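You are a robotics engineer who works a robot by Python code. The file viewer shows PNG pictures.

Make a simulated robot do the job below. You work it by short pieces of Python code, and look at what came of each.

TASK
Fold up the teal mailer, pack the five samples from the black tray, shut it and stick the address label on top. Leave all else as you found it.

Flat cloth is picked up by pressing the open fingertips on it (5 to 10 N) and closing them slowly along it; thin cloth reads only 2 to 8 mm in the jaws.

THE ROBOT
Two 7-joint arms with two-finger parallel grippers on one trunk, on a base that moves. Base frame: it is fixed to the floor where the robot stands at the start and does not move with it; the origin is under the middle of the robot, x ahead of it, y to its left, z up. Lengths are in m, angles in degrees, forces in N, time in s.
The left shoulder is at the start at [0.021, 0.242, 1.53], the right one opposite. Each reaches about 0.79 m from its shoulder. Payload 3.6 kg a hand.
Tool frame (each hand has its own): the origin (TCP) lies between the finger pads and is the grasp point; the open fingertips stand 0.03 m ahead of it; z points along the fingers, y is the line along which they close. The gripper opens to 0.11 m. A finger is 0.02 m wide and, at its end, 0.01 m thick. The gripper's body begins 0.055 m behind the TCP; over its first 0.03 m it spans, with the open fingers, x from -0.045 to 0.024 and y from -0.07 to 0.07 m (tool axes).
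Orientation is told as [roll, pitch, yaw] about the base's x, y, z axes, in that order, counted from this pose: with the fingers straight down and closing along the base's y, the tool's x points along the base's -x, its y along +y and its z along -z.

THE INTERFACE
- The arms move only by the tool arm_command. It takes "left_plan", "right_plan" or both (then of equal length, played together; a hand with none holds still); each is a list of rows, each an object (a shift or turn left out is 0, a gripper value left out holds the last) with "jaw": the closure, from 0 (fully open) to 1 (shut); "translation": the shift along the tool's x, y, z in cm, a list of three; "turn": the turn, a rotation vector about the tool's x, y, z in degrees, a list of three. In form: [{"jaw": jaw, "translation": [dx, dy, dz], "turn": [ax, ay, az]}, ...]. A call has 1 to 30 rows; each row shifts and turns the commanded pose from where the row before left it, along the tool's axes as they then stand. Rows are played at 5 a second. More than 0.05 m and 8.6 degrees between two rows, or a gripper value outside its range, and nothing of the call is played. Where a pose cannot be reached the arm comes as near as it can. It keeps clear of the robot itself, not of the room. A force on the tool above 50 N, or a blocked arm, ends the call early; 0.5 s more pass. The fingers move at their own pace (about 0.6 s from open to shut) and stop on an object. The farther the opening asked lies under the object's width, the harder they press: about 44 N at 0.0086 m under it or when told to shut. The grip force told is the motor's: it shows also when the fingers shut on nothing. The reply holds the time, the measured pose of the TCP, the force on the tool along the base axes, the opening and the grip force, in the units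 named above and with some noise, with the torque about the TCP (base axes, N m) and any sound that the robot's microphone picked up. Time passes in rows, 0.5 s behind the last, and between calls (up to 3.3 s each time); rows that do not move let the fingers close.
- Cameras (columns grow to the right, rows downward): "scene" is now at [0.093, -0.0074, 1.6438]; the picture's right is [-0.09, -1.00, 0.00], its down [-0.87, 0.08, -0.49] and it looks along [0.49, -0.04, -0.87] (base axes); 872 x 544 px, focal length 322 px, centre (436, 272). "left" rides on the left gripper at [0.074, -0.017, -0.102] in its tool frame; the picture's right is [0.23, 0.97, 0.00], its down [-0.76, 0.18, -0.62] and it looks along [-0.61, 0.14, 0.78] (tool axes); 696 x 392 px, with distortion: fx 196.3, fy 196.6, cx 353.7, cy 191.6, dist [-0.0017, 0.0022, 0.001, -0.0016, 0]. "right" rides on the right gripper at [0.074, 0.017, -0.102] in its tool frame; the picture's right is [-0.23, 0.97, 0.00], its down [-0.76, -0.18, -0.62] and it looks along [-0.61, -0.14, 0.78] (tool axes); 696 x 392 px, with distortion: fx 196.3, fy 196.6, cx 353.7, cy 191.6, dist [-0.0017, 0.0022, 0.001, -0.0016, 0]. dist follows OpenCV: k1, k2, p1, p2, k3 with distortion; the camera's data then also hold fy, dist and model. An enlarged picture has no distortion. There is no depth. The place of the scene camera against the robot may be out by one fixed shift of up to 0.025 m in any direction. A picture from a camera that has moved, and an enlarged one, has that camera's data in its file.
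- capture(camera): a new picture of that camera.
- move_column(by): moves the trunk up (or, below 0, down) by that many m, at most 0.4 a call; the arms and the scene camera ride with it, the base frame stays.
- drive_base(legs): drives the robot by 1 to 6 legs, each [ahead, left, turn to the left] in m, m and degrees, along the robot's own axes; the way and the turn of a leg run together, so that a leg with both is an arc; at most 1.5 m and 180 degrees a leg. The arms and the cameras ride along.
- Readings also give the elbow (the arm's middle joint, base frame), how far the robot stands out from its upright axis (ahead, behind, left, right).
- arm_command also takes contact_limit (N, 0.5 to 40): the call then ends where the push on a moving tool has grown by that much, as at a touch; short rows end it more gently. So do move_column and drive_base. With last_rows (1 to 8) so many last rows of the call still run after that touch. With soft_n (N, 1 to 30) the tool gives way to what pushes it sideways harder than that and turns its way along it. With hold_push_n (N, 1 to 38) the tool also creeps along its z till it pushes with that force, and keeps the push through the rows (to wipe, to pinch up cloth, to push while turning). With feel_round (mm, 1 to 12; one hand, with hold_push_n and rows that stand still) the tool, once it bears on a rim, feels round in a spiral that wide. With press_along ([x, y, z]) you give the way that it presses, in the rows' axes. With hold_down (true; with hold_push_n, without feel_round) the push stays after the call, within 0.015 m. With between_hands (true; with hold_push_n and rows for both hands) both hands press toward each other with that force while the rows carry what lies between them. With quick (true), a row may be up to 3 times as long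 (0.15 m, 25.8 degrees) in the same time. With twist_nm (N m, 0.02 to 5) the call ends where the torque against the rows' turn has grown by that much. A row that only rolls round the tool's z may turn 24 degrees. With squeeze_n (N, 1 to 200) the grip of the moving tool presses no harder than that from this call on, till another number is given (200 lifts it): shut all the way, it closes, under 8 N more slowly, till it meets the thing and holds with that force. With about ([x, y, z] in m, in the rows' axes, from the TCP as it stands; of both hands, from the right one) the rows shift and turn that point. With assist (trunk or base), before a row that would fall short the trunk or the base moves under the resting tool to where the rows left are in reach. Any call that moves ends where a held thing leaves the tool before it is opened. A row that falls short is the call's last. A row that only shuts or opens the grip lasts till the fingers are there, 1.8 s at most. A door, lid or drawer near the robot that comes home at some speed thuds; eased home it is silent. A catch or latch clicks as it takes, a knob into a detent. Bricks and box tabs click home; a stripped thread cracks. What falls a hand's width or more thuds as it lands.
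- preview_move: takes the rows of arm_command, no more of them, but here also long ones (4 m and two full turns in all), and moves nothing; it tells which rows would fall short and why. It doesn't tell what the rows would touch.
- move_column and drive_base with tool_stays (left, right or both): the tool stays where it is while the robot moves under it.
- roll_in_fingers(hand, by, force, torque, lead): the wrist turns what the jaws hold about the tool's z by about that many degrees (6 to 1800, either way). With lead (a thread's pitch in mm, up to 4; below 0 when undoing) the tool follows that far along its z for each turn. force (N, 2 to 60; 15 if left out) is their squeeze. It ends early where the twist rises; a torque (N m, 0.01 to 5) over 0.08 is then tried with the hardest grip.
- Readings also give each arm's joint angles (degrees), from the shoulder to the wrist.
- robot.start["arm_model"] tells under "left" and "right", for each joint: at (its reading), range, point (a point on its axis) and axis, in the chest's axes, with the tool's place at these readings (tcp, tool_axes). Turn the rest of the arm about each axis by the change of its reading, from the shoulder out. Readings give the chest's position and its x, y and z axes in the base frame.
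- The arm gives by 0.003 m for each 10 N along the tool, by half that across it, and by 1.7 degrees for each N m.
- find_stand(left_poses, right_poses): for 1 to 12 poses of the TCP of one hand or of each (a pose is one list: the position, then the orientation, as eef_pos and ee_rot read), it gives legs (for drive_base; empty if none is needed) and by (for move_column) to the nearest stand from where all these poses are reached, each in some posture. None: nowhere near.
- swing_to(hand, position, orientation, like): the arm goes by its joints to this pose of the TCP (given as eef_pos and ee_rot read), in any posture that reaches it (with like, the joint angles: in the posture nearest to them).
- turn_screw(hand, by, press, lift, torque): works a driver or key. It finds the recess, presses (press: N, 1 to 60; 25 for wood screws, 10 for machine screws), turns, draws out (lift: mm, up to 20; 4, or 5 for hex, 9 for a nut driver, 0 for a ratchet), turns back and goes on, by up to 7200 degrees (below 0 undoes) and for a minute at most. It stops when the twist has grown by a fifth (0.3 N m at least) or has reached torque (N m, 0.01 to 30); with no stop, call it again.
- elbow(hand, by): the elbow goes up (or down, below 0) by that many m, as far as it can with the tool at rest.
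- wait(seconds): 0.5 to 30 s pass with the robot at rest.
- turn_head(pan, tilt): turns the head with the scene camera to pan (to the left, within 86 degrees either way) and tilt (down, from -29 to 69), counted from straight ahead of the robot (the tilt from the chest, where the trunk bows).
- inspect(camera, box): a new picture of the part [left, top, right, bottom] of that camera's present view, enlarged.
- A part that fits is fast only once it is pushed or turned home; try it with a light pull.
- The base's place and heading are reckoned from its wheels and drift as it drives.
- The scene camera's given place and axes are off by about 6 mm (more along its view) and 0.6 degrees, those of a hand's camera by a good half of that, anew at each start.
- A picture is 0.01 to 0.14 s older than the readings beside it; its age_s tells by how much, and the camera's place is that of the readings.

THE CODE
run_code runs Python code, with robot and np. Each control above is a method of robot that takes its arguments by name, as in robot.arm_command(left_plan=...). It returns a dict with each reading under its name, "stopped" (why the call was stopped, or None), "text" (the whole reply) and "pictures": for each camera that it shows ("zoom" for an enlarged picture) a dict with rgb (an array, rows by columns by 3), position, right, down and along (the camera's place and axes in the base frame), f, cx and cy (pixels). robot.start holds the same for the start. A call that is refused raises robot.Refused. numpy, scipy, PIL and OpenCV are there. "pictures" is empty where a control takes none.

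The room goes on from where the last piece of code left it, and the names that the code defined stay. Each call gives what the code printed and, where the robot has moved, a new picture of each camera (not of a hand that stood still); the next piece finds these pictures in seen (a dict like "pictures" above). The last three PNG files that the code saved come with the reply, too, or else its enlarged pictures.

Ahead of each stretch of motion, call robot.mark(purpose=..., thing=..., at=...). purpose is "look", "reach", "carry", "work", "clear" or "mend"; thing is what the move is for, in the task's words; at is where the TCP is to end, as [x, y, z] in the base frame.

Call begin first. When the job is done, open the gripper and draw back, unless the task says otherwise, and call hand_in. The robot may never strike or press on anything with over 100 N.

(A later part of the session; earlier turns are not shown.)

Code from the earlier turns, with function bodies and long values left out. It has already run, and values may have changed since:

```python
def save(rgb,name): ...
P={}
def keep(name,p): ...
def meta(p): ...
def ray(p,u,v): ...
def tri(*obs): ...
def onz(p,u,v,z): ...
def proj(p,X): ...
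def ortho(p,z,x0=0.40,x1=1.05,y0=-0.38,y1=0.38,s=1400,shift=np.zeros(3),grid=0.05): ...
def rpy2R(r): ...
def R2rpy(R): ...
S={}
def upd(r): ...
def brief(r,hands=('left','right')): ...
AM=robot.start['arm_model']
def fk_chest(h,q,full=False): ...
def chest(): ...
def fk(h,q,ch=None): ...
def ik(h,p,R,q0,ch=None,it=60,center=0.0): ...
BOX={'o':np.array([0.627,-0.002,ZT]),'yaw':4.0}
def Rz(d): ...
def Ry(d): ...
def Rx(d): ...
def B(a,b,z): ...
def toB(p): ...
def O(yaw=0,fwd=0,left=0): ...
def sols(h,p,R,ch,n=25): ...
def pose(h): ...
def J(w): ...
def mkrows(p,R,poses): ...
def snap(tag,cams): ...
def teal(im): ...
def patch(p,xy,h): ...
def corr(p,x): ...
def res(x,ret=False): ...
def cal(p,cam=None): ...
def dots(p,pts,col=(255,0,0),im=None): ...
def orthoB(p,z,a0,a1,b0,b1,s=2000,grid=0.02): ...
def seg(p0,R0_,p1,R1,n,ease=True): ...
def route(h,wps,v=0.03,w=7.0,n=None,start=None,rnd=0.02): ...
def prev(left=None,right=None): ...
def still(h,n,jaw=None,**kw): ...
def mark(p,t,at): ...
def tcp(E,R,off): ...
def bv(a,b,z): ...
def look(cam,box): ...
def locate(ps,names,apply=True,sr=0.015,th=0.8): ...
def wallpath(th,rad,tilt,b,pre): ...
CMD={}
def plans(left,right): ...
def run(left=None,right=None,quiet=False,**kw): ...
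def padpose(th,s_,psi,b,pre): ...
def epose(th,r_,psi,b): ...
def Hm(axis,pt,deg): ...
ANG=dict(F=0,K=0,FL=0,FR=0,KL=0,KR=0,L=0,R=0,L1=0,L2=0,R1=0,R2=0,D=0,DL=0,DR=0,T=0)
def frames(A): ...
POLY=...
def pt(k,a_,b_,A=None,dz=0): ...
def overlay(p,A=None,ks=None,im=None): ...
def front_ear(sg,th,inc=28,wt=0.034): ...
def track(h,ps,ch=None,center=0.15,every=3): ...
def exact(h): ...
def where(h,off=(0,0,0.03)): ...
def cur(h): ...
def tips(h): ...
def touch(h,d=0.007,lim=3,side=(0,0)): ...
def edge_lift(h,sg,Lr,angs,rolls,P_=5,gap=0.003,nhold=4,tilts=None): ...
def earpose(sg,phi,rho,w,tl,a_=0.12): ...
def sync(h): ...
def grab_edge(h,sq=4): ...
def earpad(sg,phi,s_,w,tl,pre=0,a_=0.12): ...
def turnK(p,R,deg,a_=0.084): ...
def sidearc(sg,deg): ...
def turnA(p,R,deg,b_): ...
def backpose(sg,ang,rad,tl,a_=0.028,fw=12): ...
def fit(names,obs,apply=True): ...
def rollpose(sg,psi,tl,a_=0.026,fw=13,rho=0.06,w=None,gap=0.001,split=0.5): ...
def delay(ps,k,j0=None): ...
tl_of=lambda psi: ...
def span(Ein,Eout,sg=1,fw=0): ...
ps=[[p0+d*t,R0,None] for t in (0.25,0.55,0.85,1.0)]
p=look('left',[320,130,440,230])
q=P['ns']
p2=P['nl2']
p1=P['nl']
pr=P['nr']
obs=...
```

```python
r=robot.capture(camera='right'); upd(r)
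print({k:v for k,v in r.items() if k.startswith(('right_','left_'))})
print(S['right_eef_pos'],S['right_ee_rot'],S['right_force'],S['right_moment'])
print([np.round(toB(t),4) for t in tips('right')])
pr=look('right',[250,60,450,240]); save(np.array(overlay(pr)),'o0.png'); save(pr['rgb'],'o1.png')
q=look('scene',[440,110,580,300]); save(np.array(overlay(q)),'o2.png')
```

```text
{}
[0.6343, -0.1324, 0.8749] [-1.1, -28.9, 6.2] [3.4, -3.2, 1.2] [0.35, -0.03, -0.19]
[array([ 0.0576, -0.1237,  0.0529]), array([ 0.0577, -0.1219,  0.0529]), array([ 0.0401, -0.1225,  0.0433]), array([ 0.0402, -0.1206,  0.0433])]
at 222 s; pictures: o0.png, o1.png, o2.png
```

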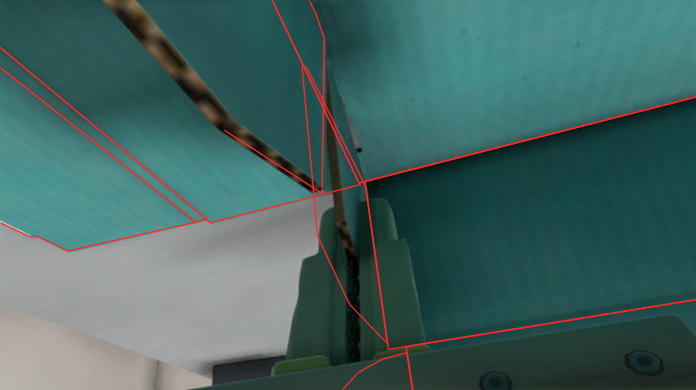

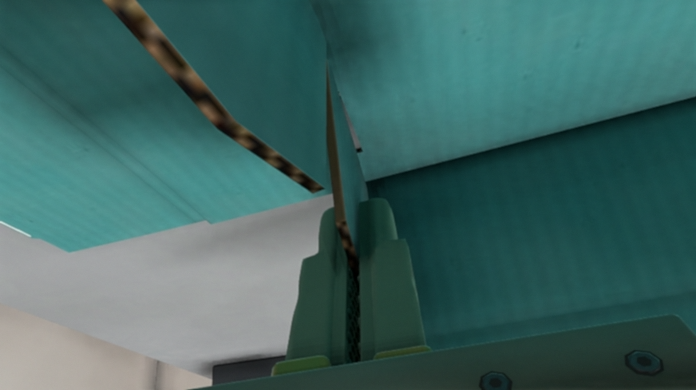

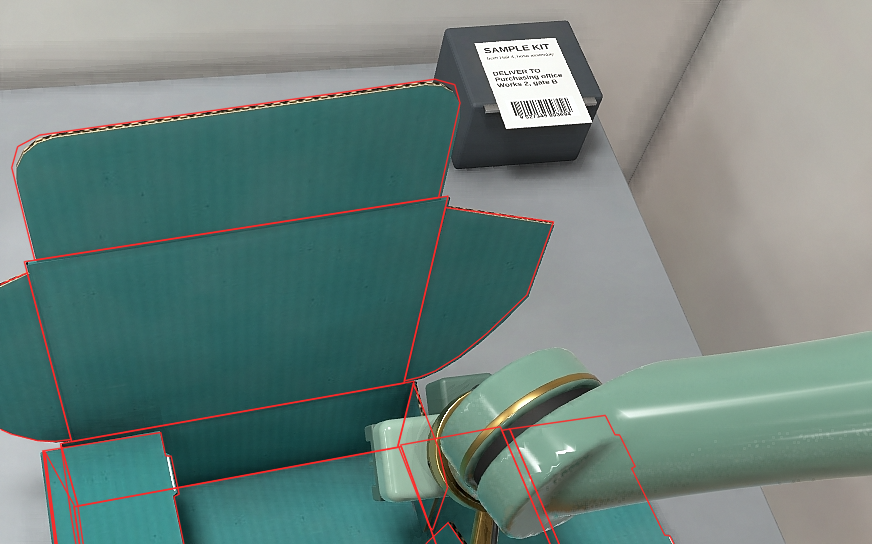

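```python
p0,R0=CMD['left'][:2]
d=bv(0.0078,-0.0062,-0.001)
mark('work','teal mailer: push the front-left corner upright',p0+d)
ps=[[p0+d*t,R0,None] for t in (0.25,0.55,0.85,1.0)]
r=run(left=ps,contact_limit=16)
brief(S,('right',))
p1=look('left',[200,60,500,260]); P['nl']=p1
p2=look('left',[320,130,440,230]); P['nl2']=p2
q=look('scene',[330,220,620,400]); P['ns']=q
save(p1['rgb'],'o0.png'); save(p2['rgb'],'o1.png')
save(np.array(overlay(q)),'o2.png')
```

```text
t 222.7 stopped None
left [0.4962 0.078  0.8882] [-36.   -0.8  63.1] F [-8.7, 5.5, 4.3] M [0.37, 0.45, 0.02] w 0.0958 gf 3.3 
   q [5.5, 27.1, -58.3, 124.2, 19.8, -84.7, 149.0] el [0.246, 0.3702, 1.013]
  >> left joints allow a turn about the tool's z of: [360.0, -70.0]
t 222.7 stopped None
right [ 0.6361 -0.1319  0.8748] [ -1.1 -29.3   5.9] F [7.3, -6.1, 1.1] M [0.34, -0.2, -0.38] w 0.0023 gf 44.0 
   q [63.3, 39.8, -105.0, 109.1, 44.3, -77.8, 112.8] el [0.4937, -0.3952, 1.165]
Traceback (most recent call last):
  File "code88", line 7, in <module>
    brief(S,('right',))
    ~~~~~^^^^^^^^^^^^^^
  File "code11", line 13, in brief
    for ln in r['text'].split('\n'):
              ~^^^^^^^^
KeyError: 'text'
at 223 s; pictures: scene, left
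```

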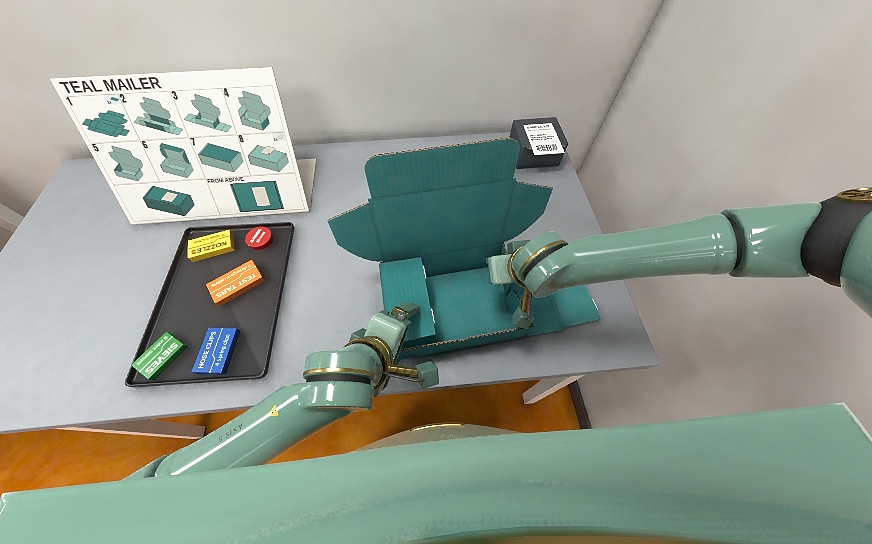

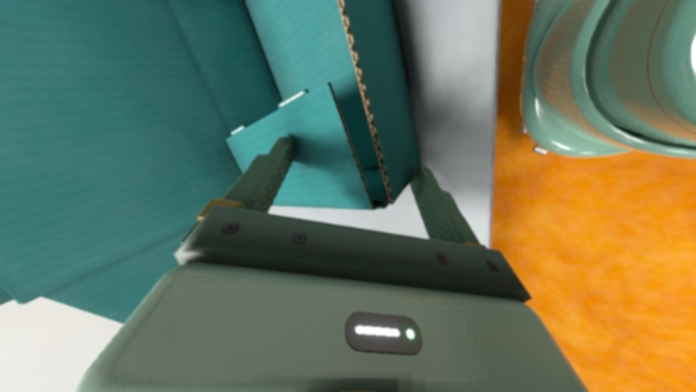

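```python
p1=look('left',[200,60,500,260]); P['nl']=p1
p2=look('left',[320,130,440,230]); P['nl2']=p2
q=look('scene',[330,220,620,400]); P['ns']=q
save(p1['rgb'],'o0.png'); save(p2['rgb'],'o1.png')
save(q['rgb'],'o2.png')
```

```text
at 223 s; pictures: o0.png, o1.png, o2.png
```

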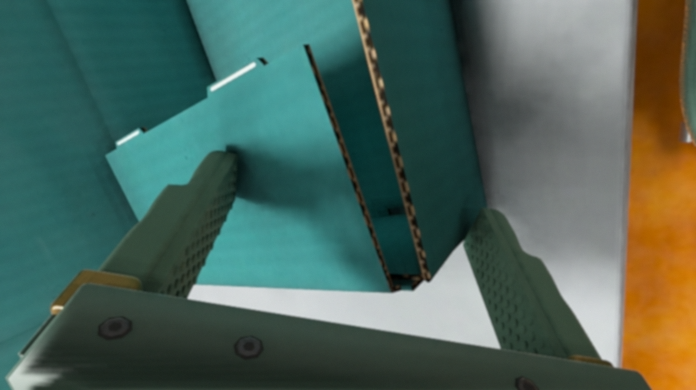

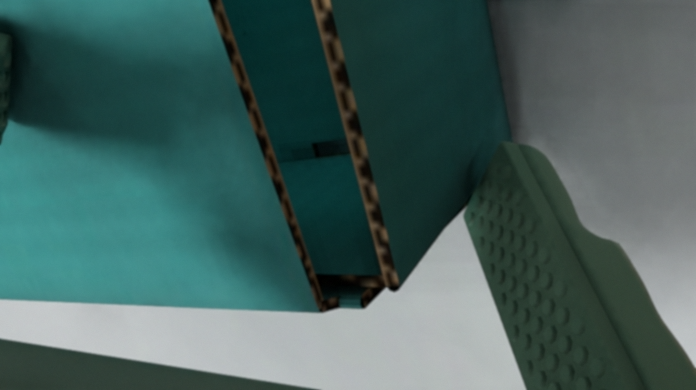

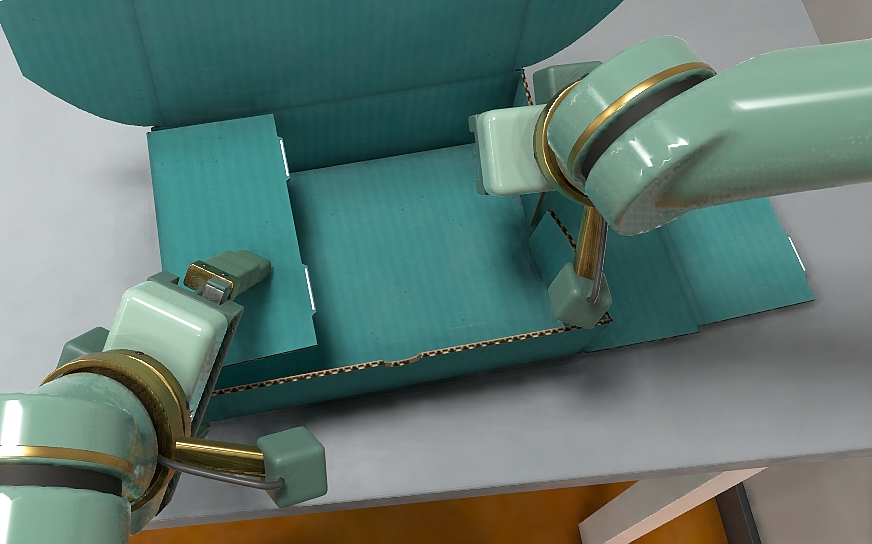

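```python
pr=look('right',[0,0,696,392]); P['nr']=pr
obs=[(q,'F',-0.165,-0.125,611,320),(q,'R2',-0.0785,-0.2955,815,300),(q,'R',-0.0855,-0.21,699,334),(q,'F',-0.165,0.011,386,363),
(q,'L2',0.0785,0.2955,273,114),(q,'L2',-0.0785,0.2955,317,344),(q,'L2',0.082,0.2165,148,133),(q,'DL',0.237,0.1895,23,75),(q,'K',0.1655,-0.125,523,68),
(p2,'F',-0.165,0.125,391,285),(p2,'L',-0.0855,0.21,367,304),(p2,'L2',-0.082,0.2165,323,309),
(p1,'L2',-0.0785,0.2955,307,45),(p1,'L2',0.0785,0.2955,107,154)]
fit(['da','db','dyaw','F','L','L1','L2','K'],obs)
print(BOX,ANG)
save(np.array(overlay(pr)),'o0.png');save(np.array(overlay(p2,ks=['F','FL','L','L1','L2'])),'o1.png');save(np.array(overlay(q)),'o2.png')
print([np.round(toB(t),4) for t in tips('left')] )
```

```text
{'da': 2.9, 'db': -2.2, 'dyaw': -1.0, 'F': 84.9, 'L': 91.2, 'L1': 3.1, 'L2': 85.7, 'K': 86.1} res mm [ 1.4  0.2  0.4 -0.2  0.8 -1.3 -0.5  0.   0.   2.2  1.2  2.8  1.2 -0.3
 -1.  -0.2 -0.1  0.6 -0.4  1.8 -1.6  0.3 -0.5  2.   0.3 -0.2 -0.8  1.6]
{'o': array([ 0.58365006, -0.018102  ,  0.8003    ]), 'yaw': np.float64(9.236814469259814)} {'F': np.float64(84.92942473408199), 'K': np.float64(86.10414075057646), 'FL': np.float64(92.3116141292709), 'FR': np.float64(98.2420437821972), 'KL': 90, 'KR': 90, 'L': np.float64(91.18597062020827), 'R': 0, 'L1': np.float64(3.063801247944729), 'L2': np.float64(85.72158216450666), 'R1': 0, 'R2': 0, 'D': 0, 'DL': 0, 'DR': 0, 'T': 0}
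[array([-0.021 ,  0.0823,  0.0927]), array([-0.0831,  0.1285,  0.0363]), array([-0.0328,  0.0661,  0.0925]), array([-0.0949,  0.1123,  0.036 ])]
at 223 s; pictures: o0.png, o1.png, o2.png
```

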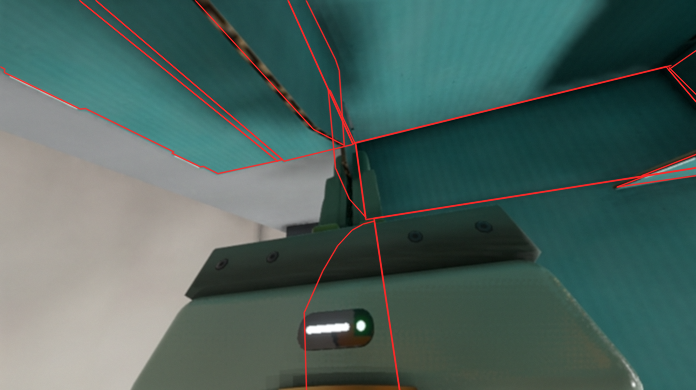

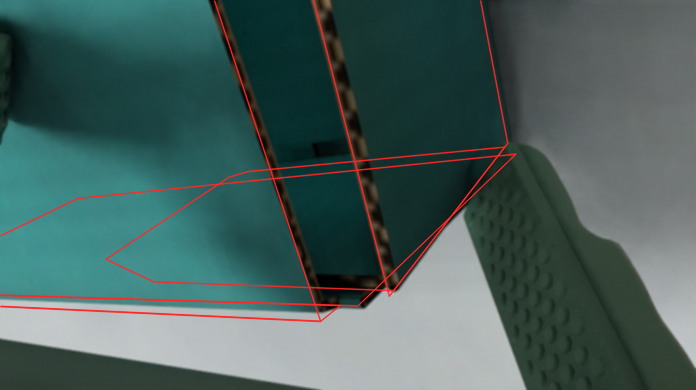

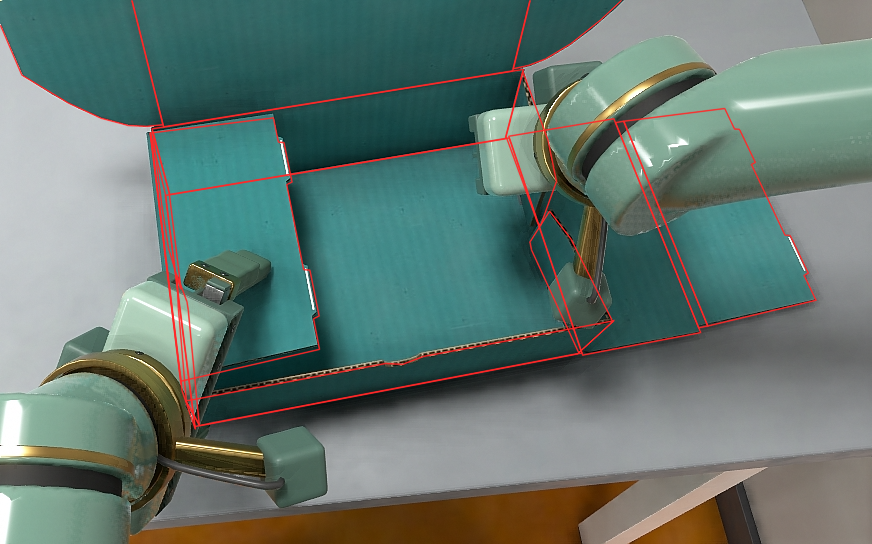

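```python
def Epair(p,R,w):
    return toB(p+R@np.array([0,-w/2,0.03])),toB(p+R@np.array([0,w/2,0.03]))
pc,Rc=CMD['left'][:2]
Ei,Eo=Epair(pc,Rc,0.0958)
if Ei[2]<Eo[2]: print('swapped'); Ei,Eo=Eo,Ei
pa,Ra=np.array(S['left_eef_pos']),rpy2R(S['left_ee_rot'])
Eia,Eoa=Epair(pa,Ra,0.0958)
print(Ei,Eo,Eia,Eoa)
hh=np.hypot(*(Ei-Eo)[:2]); dz=Ei[2]-Eo[2]; g0=np.degrees(np.arctan2((Ei-Eo)[0],-(Ei-Eo)[1])); print(hh,dz,g0)
def cg(Eo,g,hh=hh,dz=dz):
    Eo=np.array(Eo); Ei=Eo+np.array([hh*np.sin(np.radians(g)),-hh*np.cos(np.radians(g)),dz])
    p,R,j=span(Ei,Eo); return [p,R,None]
off=Eo-Eoa
fin=np.array([-0.0845,0.1262,Eoa[2]])+off
wps=[cg([-0.0925,0.1235,0.0352],53),cg([-0.0965,0.1280,0.0355],50),cg([-0.0945,0.1320,0.0355],45),cg([-0.0905,0.1310,0.0352],43)]
a=np.array([-0.0905,0.1310,0.0352])
wps+=[cg(a+(fin-a)*t,43) for t in (0.3,0.6,0.85,1.0)]
wps=[cg(Eo*0.5+np.array([-0.0925,0.1235,0.0352])*0.5,g0)]+wps
print(fin,off); print(prev(wps,None))
```

```text
[-0.02167243  0.07264845  0.09413883] [-0.08338181  0.11707037  0.03586117] [-0.02747656  0.13920156  0.10767496] [-0.0615555   0.08100611  0.03963411]
0.07603521960111187 0.058277657641764284 54.25151572860395
[-0.10632631  0.16226425  0.03586117] [-0.02182631  0.03606425 -0.00377294]
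preview: every row is in reach
{'stopped': None, 'text': 'every row is in reach', 'every row is in reach': '', 'pictures': {}}
at 223 s; pictures: scene
```

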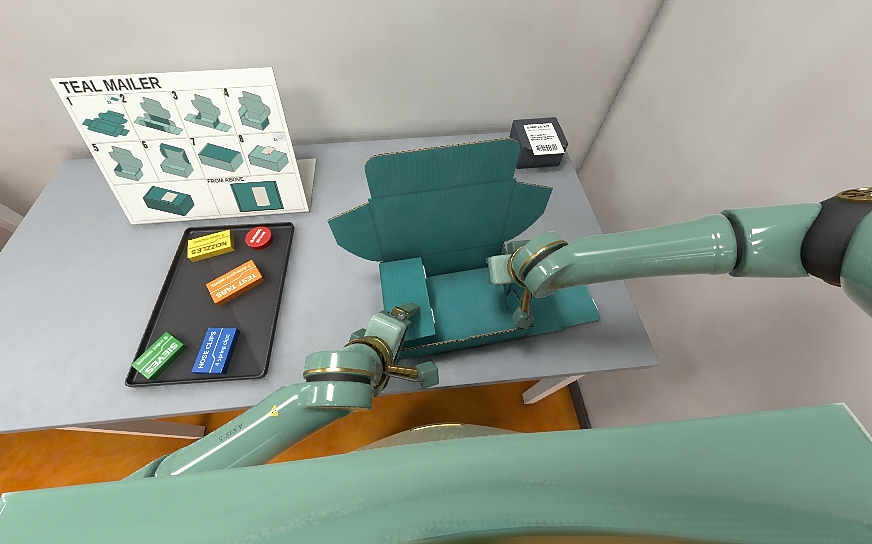

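```python
print(S['left_eef_pos'],S['left_ee_rot'],pose('left'))
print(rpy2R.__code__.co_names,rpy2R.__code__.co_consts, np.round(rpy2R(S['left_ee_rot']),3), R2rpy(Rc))
T=[toB(t) for t in tips('left')]; Eoa=(T[1]+T[3])/2; Eia=(T[0]+T[2])/2
off=Eo-Eoa
fin=np.array([-0.0845,0.1262,Eoa[2]])+off
print(Eoa,off,fin)
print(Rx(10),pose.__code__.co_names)
```

```text
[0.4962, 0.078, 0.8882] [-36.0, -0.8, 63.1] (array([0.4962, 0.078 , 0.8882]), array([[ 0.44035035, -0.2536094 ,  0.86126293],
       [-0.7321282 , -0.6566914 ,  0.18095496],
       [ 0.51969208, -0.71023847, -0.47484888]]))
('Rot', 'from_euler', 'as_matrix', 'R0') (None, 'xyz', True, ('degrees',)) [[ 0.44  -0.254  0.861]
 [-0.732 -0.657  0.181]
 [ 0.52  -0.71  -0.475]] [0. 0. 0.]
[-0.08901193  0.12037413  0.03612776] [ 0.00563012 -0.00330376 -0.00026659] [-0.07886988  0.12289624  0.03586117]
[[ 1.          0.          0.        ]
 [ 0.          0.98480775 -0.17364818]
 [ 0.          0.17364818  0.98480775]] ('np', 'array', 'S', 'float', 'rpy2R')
at 223 s; pictures: none, as the robot has not moved
```

```python
R0=np.diag([-1.,1,-1])
import types
used={}
def allnames(co):
    s=set(co.co_names)
    for c in co.co_consts:
        if isinstance(c,types.CodeType): s|=allnames(c)
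    return s
for n,f in list(globals().items()):
    if isinstance(f,types.FunctionType) and f.__globals__ is globals():
        for g in allnames(f.__code__):
            if g in globals() and not isinstance(globals()[g],(types.FunctionType,types.ModuleType,type)): used.setdefault(g,[]).append(n)
for g,v in used.items(): print(g,type(globals()[g]).__name__,v)
print(R2rpy(CMD['left'][1]), pose('left')[1].round(3), CMD['left'][1].round(3))
```

```text
P dict ['keep', 'snap', 'res']
R0 ndarray ['rpy2R', 'R2rpy', 'O']
T list ['R2rpy', 'fk_chest', 'chest', 'fk', 'ik', 'mkrows', 'corr', 'route', 'front_ear', 'exact', 'edge_lift', 'rollpose', 'span']
S dict ['upd', 'chest', 'pose', 'tips', 'track', 'touch', 'edge_lift']
AM dict ['fk_chest', 'ik', 'sols', 'f']
r_ ndarray ['ik', 'res', 'route']
BOX dict ['B', 'toB', 'O', 'orthoB', 'bv', 'locate', 'fit', 'rollpose']
rng Generator ['sols', 'f']
robot Robot ['snap', 'look', 'prev', 'run', 'still', 'mark', 'exact', 'touch']
s int ['patch']
OBS list ['res']
CI dict ['res']
keys list ['res']
views list ['res']
CAL dict ['cal']
CMD dict ['run', 'cur', 'touch', 'edge_lift', 'sync', 'grab_edge']
TPL dict ['locate']
FB dict ['locate']
OFF tuple ['wallpath', 'padpose', 'epose']
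H float ['padpose']
ZH float ['frames', 'pt', 'overlay', 'front_ear', 'earpose', 'earpad', 'turnK', 'backpose']
ANG dict ['pt', 'overlay', 'fit', 'rollpose']
POLY dict ['overlay']
x ndarray ['fit']
MR dict ['exact']
Lr float ['earpad']
pk ndarray ['sidearc']
Ls float ['sidearc']
R ndarray ['sidearc']
[-37.46858027   0.          63.4883302 ] [[-0.452 -0.718  0.529]
 [-0.892  0.373 -0.256]
 [-0.014 -0.588 -0.809]] [[-0.446 -0.71   0.544]
 [-0.895  0.354 -0.272]
 [ 0.    -0.608 -0.794]]
at 223 s; pictures: none, as the robot has not moved
```

```python
TT=[toB(t) for t in tips('left')]; Eoa=(TT[1]+TT[3])/2; Eia=(TT[0]+TT[2])/2
print(np.round(TT,4)); print(Epair(*pose('left'),0.0958))
off=Eo-Eoa
fin=np.array([-0.0850,0.1258,Eoa[2]])+off
a_=np.array([-0.0905,0.1310,0.0352])
wps=[cg(Eo*0.5+np.array([-0.0925,0.1235,0.0352])*0.5,g0),cg([-0.0925,0.1235,0.0352],53),cg([-0.0965,0.1280,0.0355],50),cg([-0.0945,0.1320,0.0355],45),cg(a_,43)]
wps+=[cg(a_+(fin-a_)*t,43) for t in (0.3,0.6,0.85,1.0)]
print(fin)
for w_ in wps: print(np.round(w_[0],4),np.round(R2rpy(w_[1]),1),np.round(Epair(w_[0],w_[1],0.0958),4).tolist())
prev(wps,None)
```

```text
[[-0.021   0.0823  0.0927]
 [-0.0831  0.1285  0.0363]
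 [-0.0328  0.0661  0.0925]
 [-0.0949  0.1123  0.036 ]]
(array([-0.02538472,  0.07559778,  0.09178403]), array([-0.08751403,  0.12193793,  0.03547969]))
[-0.07936988  0.12249624  0.03586117]
[0.4952 0.0777 0.8888] [-37.5   0.   63.5] [[-0.0262, 0.0759, 0.0938], [-0.0879, 0.1203, 0.0355]]
[0.49   0.0797 0.8884] [-37.5   0.   62.2] [[-0.0318, 0.0777, 0.0935], [-0.0925, 0.1235, 0.0352]]
[0.4848 0.0826 0.8887] [-37.5   0.   59.2] [[-0.0383, 0.0791, 0.0938], [-0.0965, 0.128, 0.0355]]
[0.4852 0.0855 0.8887] [-37.5  -0.   54.2] [[-0.0407, 0.0782, 0.0938], [-0.0945, 0.132, 0.0355]]
[0.4889 0.0846 0.8884] [-37.5   0.   52.2] [[-0.0386, 0.0754, 0.0935], [-0.0905, 0.131, 0.0352]]
[0.4926 0.0826 0.8886] [-37.5  -0.   52.2] [[-0.0353, 0.0728, 0.0937], [-0.0872, 0.1284, 0.0354]]
[0.4963 0.0806 0.8888] [-37.5   0.   52.2] [[-0.032, 0.0703, 0.0939], [-0.0838, 0.1259, 0.0356]]
[0.4994 0.079  0.889 ] [-37.5   0.   52.2] [[-0.0292, 0.0682, 0.094], [-0.081, 0.1238, 0.0358]]
[0.5013 0.078  0.8891] [-37.5   0.   52.2] [[-0.0275, 0.0669, 0.0941], [-0.0794, 0.1225, 0.0359]]
preview: every row is in reach
at 223 s; pictures: scene
```

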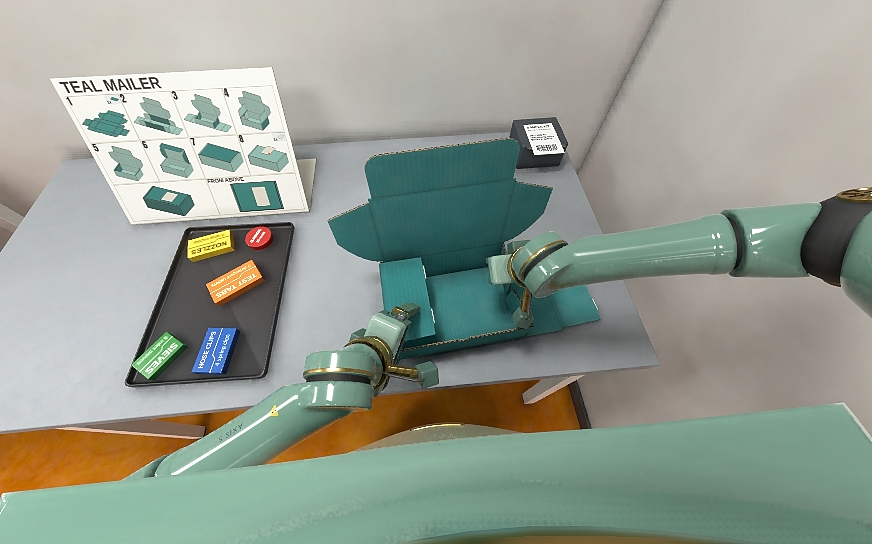

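```python
a_=np.array([-0.0925,0.1325,0.0352])
wps=[cg([-0.088,0.1215,0.0355],g0),cg([-0.094,0.1262,0.0355],53),cg([-0.0985,0.1310,0.0355],50),cg([-0.0965,0.1350,0.0355],45),cg(a_,43)]
wps+=[cg(a_+(fin-a_)*t,43) for t in (0.3,0.6,0.85,1.0)]
mark('mend','teal mailer: centre the pad on the front-left corner',wps[-1][0])
r=run(left=wps,contact_limit=16)
print(S['right_force'])
p1=look('left',[200,60,500,260]); P['nl']=p1
p2=look('left',[320,130,440,230]); P['nl2']=p2
q=look('scene',[330,220,620,400]); P['ns']=q
save(p1['rgb'],'o0.png'); save(p2['rgb'],'o1.png')
save(np.array(overlay(q)),'o2.png')
```

```text
t 225.1 stopped None
left [0.4982 0.0821 0.8886] [-36.2  -0.6  51.9] F [-9.4, 5.8, 1.4] M [0.37, 0.35, 0.02] w 0.0963 gf 3.5 
   q [11.4, 33.2, -61.5, 124.3, 27.0, -76.6, 139.6] el [0.2691, 0.4011, 1.0306]
  >> left joints allow a turn about the tool's z of: [360.0, -80.0]
[6.1, -6.4, 1.1]
at 225 s; pictures: scene, left, o0.png, o1.png, o2.png
```

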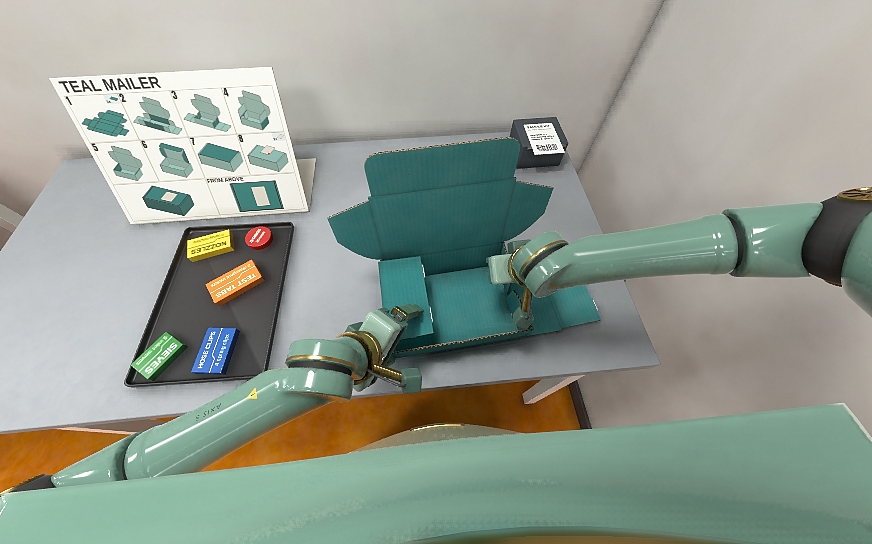

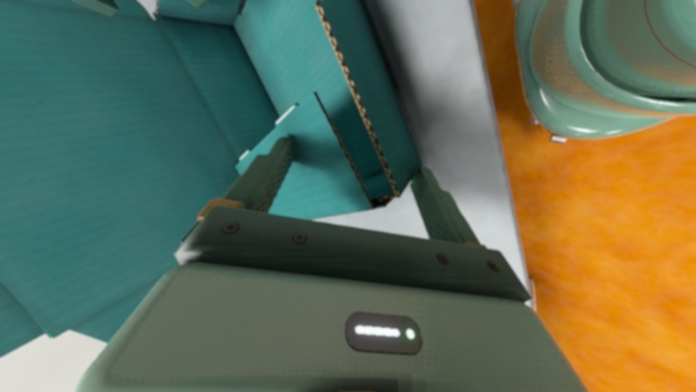

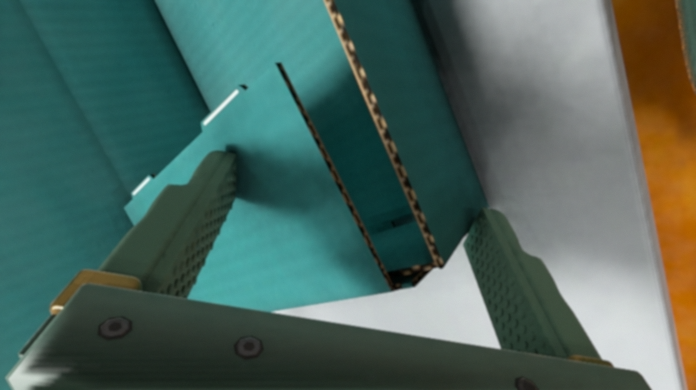

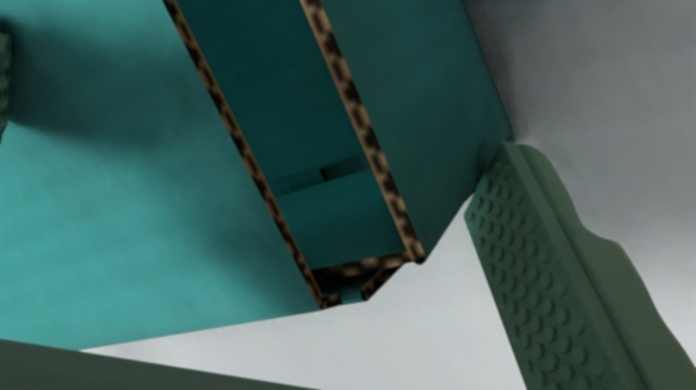

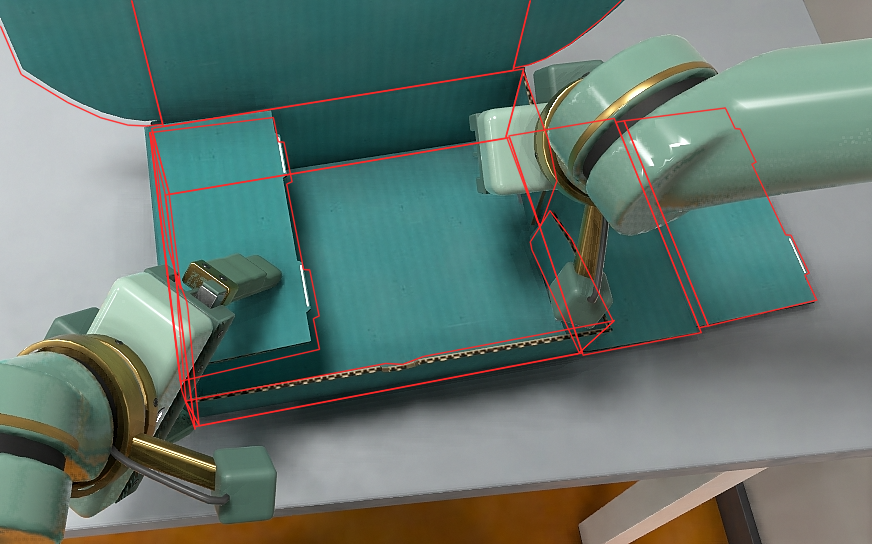

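```python
obs=[(q,'F',-0.165,-0.125,612,329),(q,'R2',-0.0785,-0.2955,815,303),(q,'R',-0.0855,-0.21,699,336),(q,'F',-0.165,0.011,381,368),(q,'F',-0.165,0.125,190,401),
(q,'L2',0.0785,0.2955,270,110),(q,'L2',-0.0785,0.2955,310,342),(q,'L2',0.082,0.2165,145,127),(q,'DL',0.237,0.1895,23,69),(q,'K',0.1655,-0.125,524,67),
(p2,'F',-0.165,0.125,417,257),(p2,'L',-0.0855,0.21,366,297),(p2,'L2',-0.082,0.2165,324,306),(p2,'F',-0.084,0.125,510,138),
(p1,'L2',-0.0785,0.2955,279,63),(p1,'L2',0.0785,0.2955,124,208)]
fit(['da','db','dyaw','F','L','L1','L2','K'],obs)
print(BOX,ANG)
save(np.array(overlay(p1,ks=['F','FL','L','L1','L2'])),'o0.png');save(np.array(overlay(p2,ks=['F','FL','L','L1','L2'])),'o1.png')
print([np.round(toB(t),4) for t in tips('left')] )
p3=look('left',[385,155,435,205]);save(p3['rgb'],'o2.png')
```

```text
{'da': 2.5, 'db': 0.5, 'dyaw': -0.9, 'F': 81.3, 'L': 89.9, 'L1': 3.1, 'L2': 87.2, 'K': 86.7} res mm [ 0.5 -0.3  0.1  0.  -0.4 -1.6  0.9  0.  -4.8  0.9  0.2  2.1  0.9  1.5
  1.3 -0.4 -0.5 -0.5  0.4  1.  -0.4  1.5 -0.8  0.3  0.   2.1 -0.1 -1.6
 -0.1  0.  -0.4  1.1]
{'o': array([ 0.58607101, -0.01717545,  0.8003    ]), 'yaw': np.float64(8.326056791391643)} {'F': np.float64(81.30771645334613), 'K': np.float64(86.70301177234447), 'FL': np.float64(92.3116141292709), 'FR': np.float64(98.2420437821972), 'KL': 90, 'KR': 90, 'L': np.float64(89.9367315801379), 'R': 0, 'L1': np.float64(3.1089825801510886), 'L2': np.float64(87.1600380945895), 'R1': 0, 'R2': 0, 'D': 0, 'DL': 0, 'DR': 0, 'T': 0}
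[array([-0.0277,  0.0746,  0.092 ]), array([-0.0806,  0.1312,  0.0349]), array([-0.0422,  0.0609,  0.0918]), array([-0.0951,  0.1175,  0.0347])]
at 225 s; pictures: o0.png, o1.png, o2.png
```

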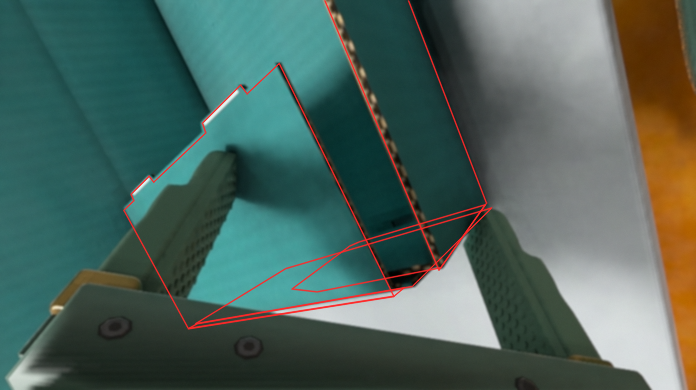

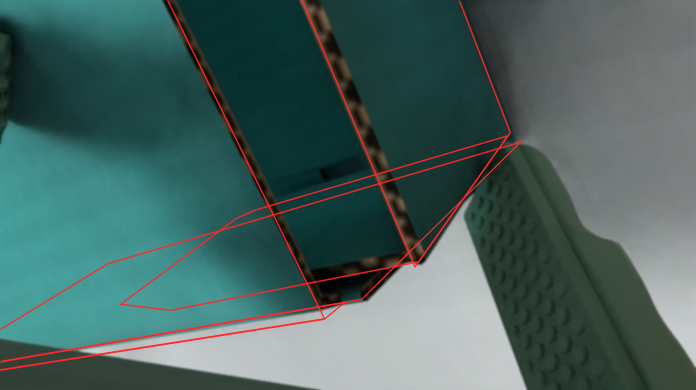

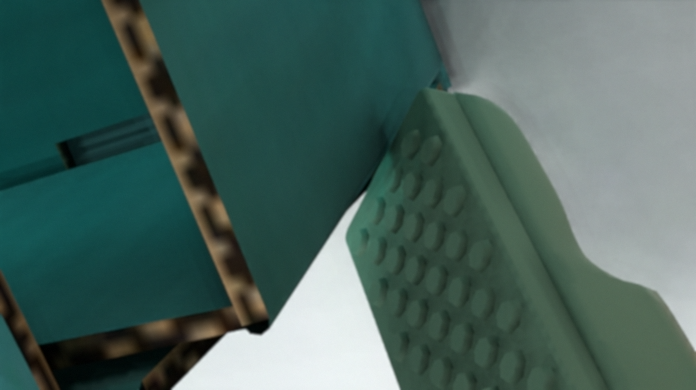

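```python
Ei,Eo=Epair(*CMD['left'][:2],0.0963)
TT=[toB(t) for t in tips('left')]; Eoa=(TT[1]+TT[3])/2; Eia=(TT[0]+TT[2])/2
offo=Eo-Eoa; offi=Ei-Eia
g0=np.degrees(np.arctan2((Ei-Eo)[0],-(Ei-Eo)[1]))
print(Eoa,offo,offi,g0)
def incontact(psi,rho):
    l1=np.radians(max(3,psi-97)); s_=np.radians(psi)
    b_=0.128-0.0065*np.sin(l1)-rho*np.sin(s_)+0.0011*np.cos(s_)
    z_=0.083+0.0065*np.cos(l1)+rho*np.cos(s_)+0.0011*np.sin(s_)
    return b_,z_
print(incontact(90,0.053))
def dgrip(psi,rho,g,Eo_,extra=np.zeros(3),zoff=0.0012):
    b_,z_=incontact(psi,rho); gr=np.radians(g); z_+=zoff
    h_=(Eo_[1]-(b_-0.01*np.sin(gr)))/np.cos(gr)
    Ei_=np.array([Eo_[0]+h_*np.sin(gr),Eo_[1]-h_*np.cos(gr),z_])
    o=np.array([0,0,0.0])+extra
    return span(Ei_+o+np.array([0,0,offi[2]-offo[2]])*np.clip((150-psi)/60,0,1),Eo_+o)
cpt=Eoa+0.003*np.array([np.cos(np.radians(g0)),np.sin(np.radians(g0)),0])
def Eo_at(g,push=0): 
    return cpt-0.003*np.array([np.cos(np.radians(g)),np.sin(np.radians(g)),0])+push*np.array([0.6,-0.8,0])
ps=[]
for psi,rho,g,pu in [(93,.0525,45,0.0003),(97,.052,47.5,0.0006),(102,.052,50,0.001),(107,.052,52,0.001),(112,.052,52,.001),(117,.052,52,.001),(121.5,.052,52,.001),(126,.052,52,.001),(130,.052,52,.001)]:
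    w_=dgrip(psi,rho,g,Eo_at(g,pu),offo); ps.append(w_)
    print(psi,np.round(w_[0],4),np.round(R2rpy(w_[1]),1),round(0.11*(1-w_[2]),4))
print(np.round(CMD['left'][0],4),np.round(R2rpy(CMD['left'][1]),1))
prev(ps,None)
```

```text
[-0.0878638   0.12434059  0.03476558] [ 0.00388964 -0.00354468  0.0009435 ] [ 0.00394545 -0.00200837  0.0023747 ] 43.910757677868176
(np.float64(0.07465981628442087), np.float64(0.09059109197590474))
93 [0.5036 0.0766 0.8884] [-35.1   0.   53.3] 0.0967
97 [0.5065 0.0758 0.8873] [-32.5   0.   55.8] 0.0968
102 [0.5102 0.0746 0.8859] [-29.1   0.   58.3] 0.0973
107 [0.5135 0.0739 0.8844] [-25.8   0.   60.3] 0.098
112 [0.5138 0.0737 0.8826] [-23.7   0.   60.3] 0.0948
117 [0.5138 0.0738 0.8807] [-21.7   0.   60.3] 0.0912
121.5 [0.5135 0.0739 0.8791] [-19.9   0.   60.3] 0.0876
126 [0.513  0.0742 0.8775] [-18.1   0.   60.3] 0.0837
130 [0.5124 0.0745 0.8762] [-16.5   0.   60.3] 0.08
[0.5013 0.078  0.8891] [-37.5   0.   52.2]
preview: every row is in reach
at 225 s; pictures: scene
```

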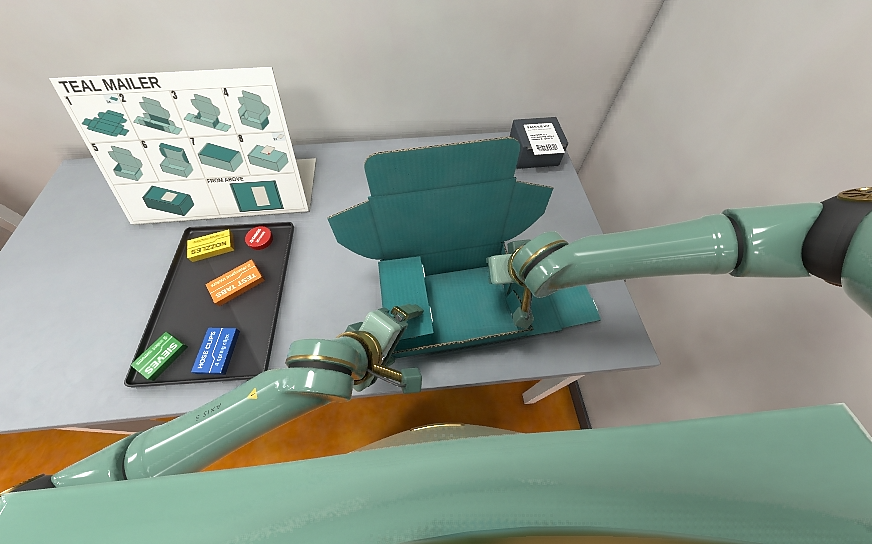

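```python
def setw(w_,wnew):
    # keep the outer pad's tip edge, change the opening
    p,R,j=w_; wold=0.11*(1-j)
    return [p+R@np.array([0,(wold-wnew)/2,0]),R,J(wnew)]
ws=[0.0963]*4+[0.0950,0.0915,0.0878,0.084,0.0802]
ps2=[setw(a,b) for a,b in zip(ps,ws)]
for i in range(5): ps2[i][2]=None
ps2[5][2]=J(0.0928); ps2[6][2]=J(0.0895); ps2[7][2]=J(0.0862); ps2[8][2]=J(0.0802)
mark('work','teal mailer: roll the left inner wall down',ps2[-1][0])
r=run(left=ps2,contact_limit=14)
print(S['right_force'])
p1=look('left',[200,60,500,260]); P['nl']=p1
p2=look('left',[320,130,470,280]); P['nl2']=p2
q=look('scene',[330,220,620,400]); P['ns']=q
save(p1['rgb'],'o0.png'); save(p2['rgb'],'o1.png')
save(q['rgb'],'o2.png')
```

```text
t 227.3 stopped None
left [0.5098 0.077  0.8753] [-15.7  -0.8  59.9] F [-4.7, 6.0, 0.0] M [0.21, 0.14, -0.14] w 0.0815 gf 4.7 
   q [15.2, 18.9, -55.4, 115.4, 49.6, -111.6, 152.0] el [0.3021, 0.3329, 1.0057]
  >> left joints allow a turn about the tool's z of: [360.0, -50.0]
[6.6, -7.6, 1.4]
at 227 s; pictures: scene, left, o0.png, o1.png, o2.png
```

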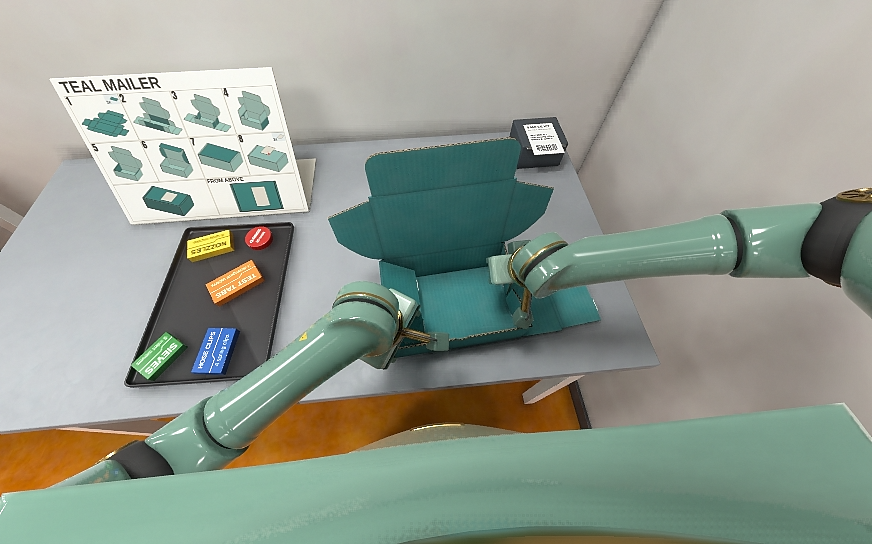

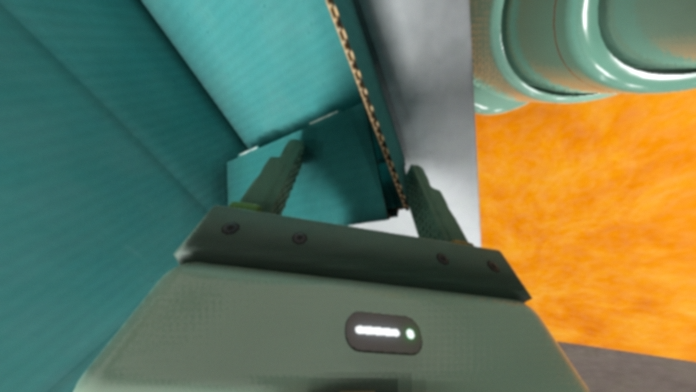

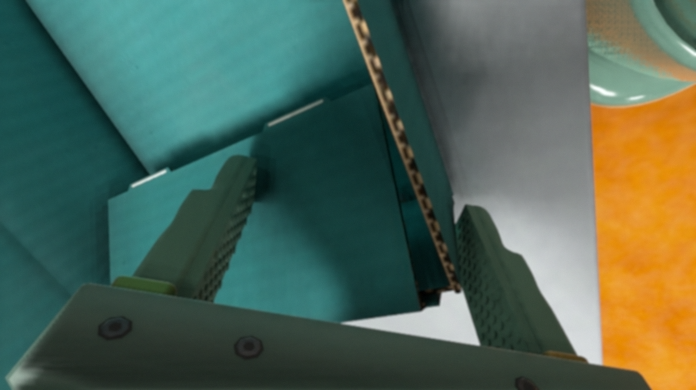

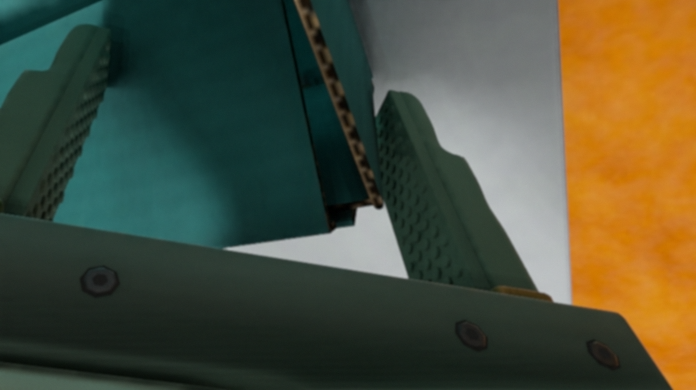

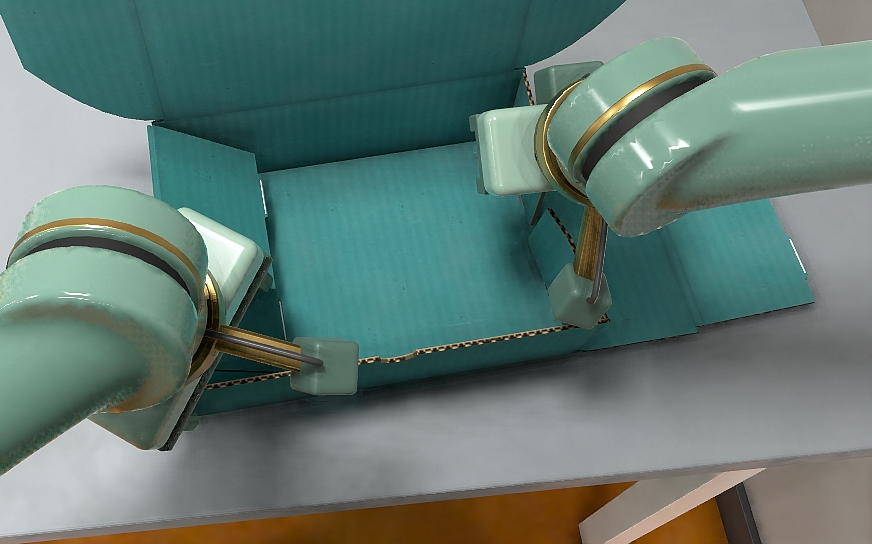

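```python
obs=[(q,'F',-0.165,-0.125,609,319),(q,'R2',-0.0785,-0.2955,814,303),(q,'R',-0.0855,-0.21,698,336),(q,'F',-0.165,0.011,381,359),
(q,'L2',0.0785,0.2955,254,154),(q,'L2',0.082,0.2165,149,126),(q,'DL',0.237,0.1895,24,68),(q,'K',0.1655,-0.125,524,67),
(p2,'F',-0.165,0.125,379,205),(p2,'L',-0.0855,0.21,354,225),(p2,'L2',-0.082,0.2165,330,231),
(p1,'L2',-0.0785,0.2955,372,84),(p1,'L2',0.0785,0.2955,109,200),(p1,'base',0.083,0.06,0,0)][:-1]
fit(['da','db','dyaw','F','L','L1','L2','K'],obs)
print(BOX,ANG)
save(np.array(overlay(p1,ks=['F','FL','L','L1','L2'])),'o0.png');save(np.array(overlay(q)),'o1.png')
TT=[toB(t) for t in tips('left')]; print(np.round(TT,4))
p3=look('left',[375,185,425,235]);save(p3['rgb'],'o2.png')
print(S['chest position'],S['chest axes'])
for j in AM['left']['joints'] if 'joints' in AM['left'] else []: print(j['range'])
print(AM['left'].keys() if isinstance(AM['left'],dict) else AM['left'])
```

```text
{'da': 1.0, 'db': -0.3, 'dyaw': -0.1, 'F': 84.5, 'L': 89.5, 'L1': 40.5, 'L2': 89.7, 'K': 86.8} res mm [ 0.5  0.8  0.4 -0.2 -0.1 -2.  -0.3  0.  -1.4  1.3  2.4 -0.1 -0.8 -0.4
  0.4  0.8 -0.8  0.5 -0.1  0.4  0.4 -0.3  0.7 -0.3 -2.1  1.1]
{'o': array([ 0.58707047, -0.01730343,  0.8003    ]), 'yaw': np.float64(8.229997010189345)} {'F': np.float64(84.46266065501703), 'K': np.float64(86.77068465636205), 'FL': np.float64(92.3116141292709), 'FR': np.float64(98.2420437821972), 'KL': 90, 'KR': 90, 'L': np.float64(89.52579899686064), 'R': 0, 'L1': np.float64(40.50427107225322), 'L2': np.float64(89.71297462366593), 'R1': 0, 'R2': 0, 'D': 0, 'DL': 0, 'DR': 0, 'T': 0}
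[[-0.0201  0.0831  0.0574]
 [-0.0815  0.1321  0.0354]
 [-0.0325  0.0674  0.0571]
 [-0.0939  0.1164  0.0352]]
[0.2247, 0.0094, 1.3037] [[0.9957, 0.0665, -0.0644], [-0.0666, 0.9978, 0.0003], [0.0643, 0.004, 0.9979]]
dict_keys(['at', 'range', 'point', 'axis', 'slides', 'tcp', 'tool_axes'])
at 227 s; pictures: o0.png, o1.png, o2.png
```

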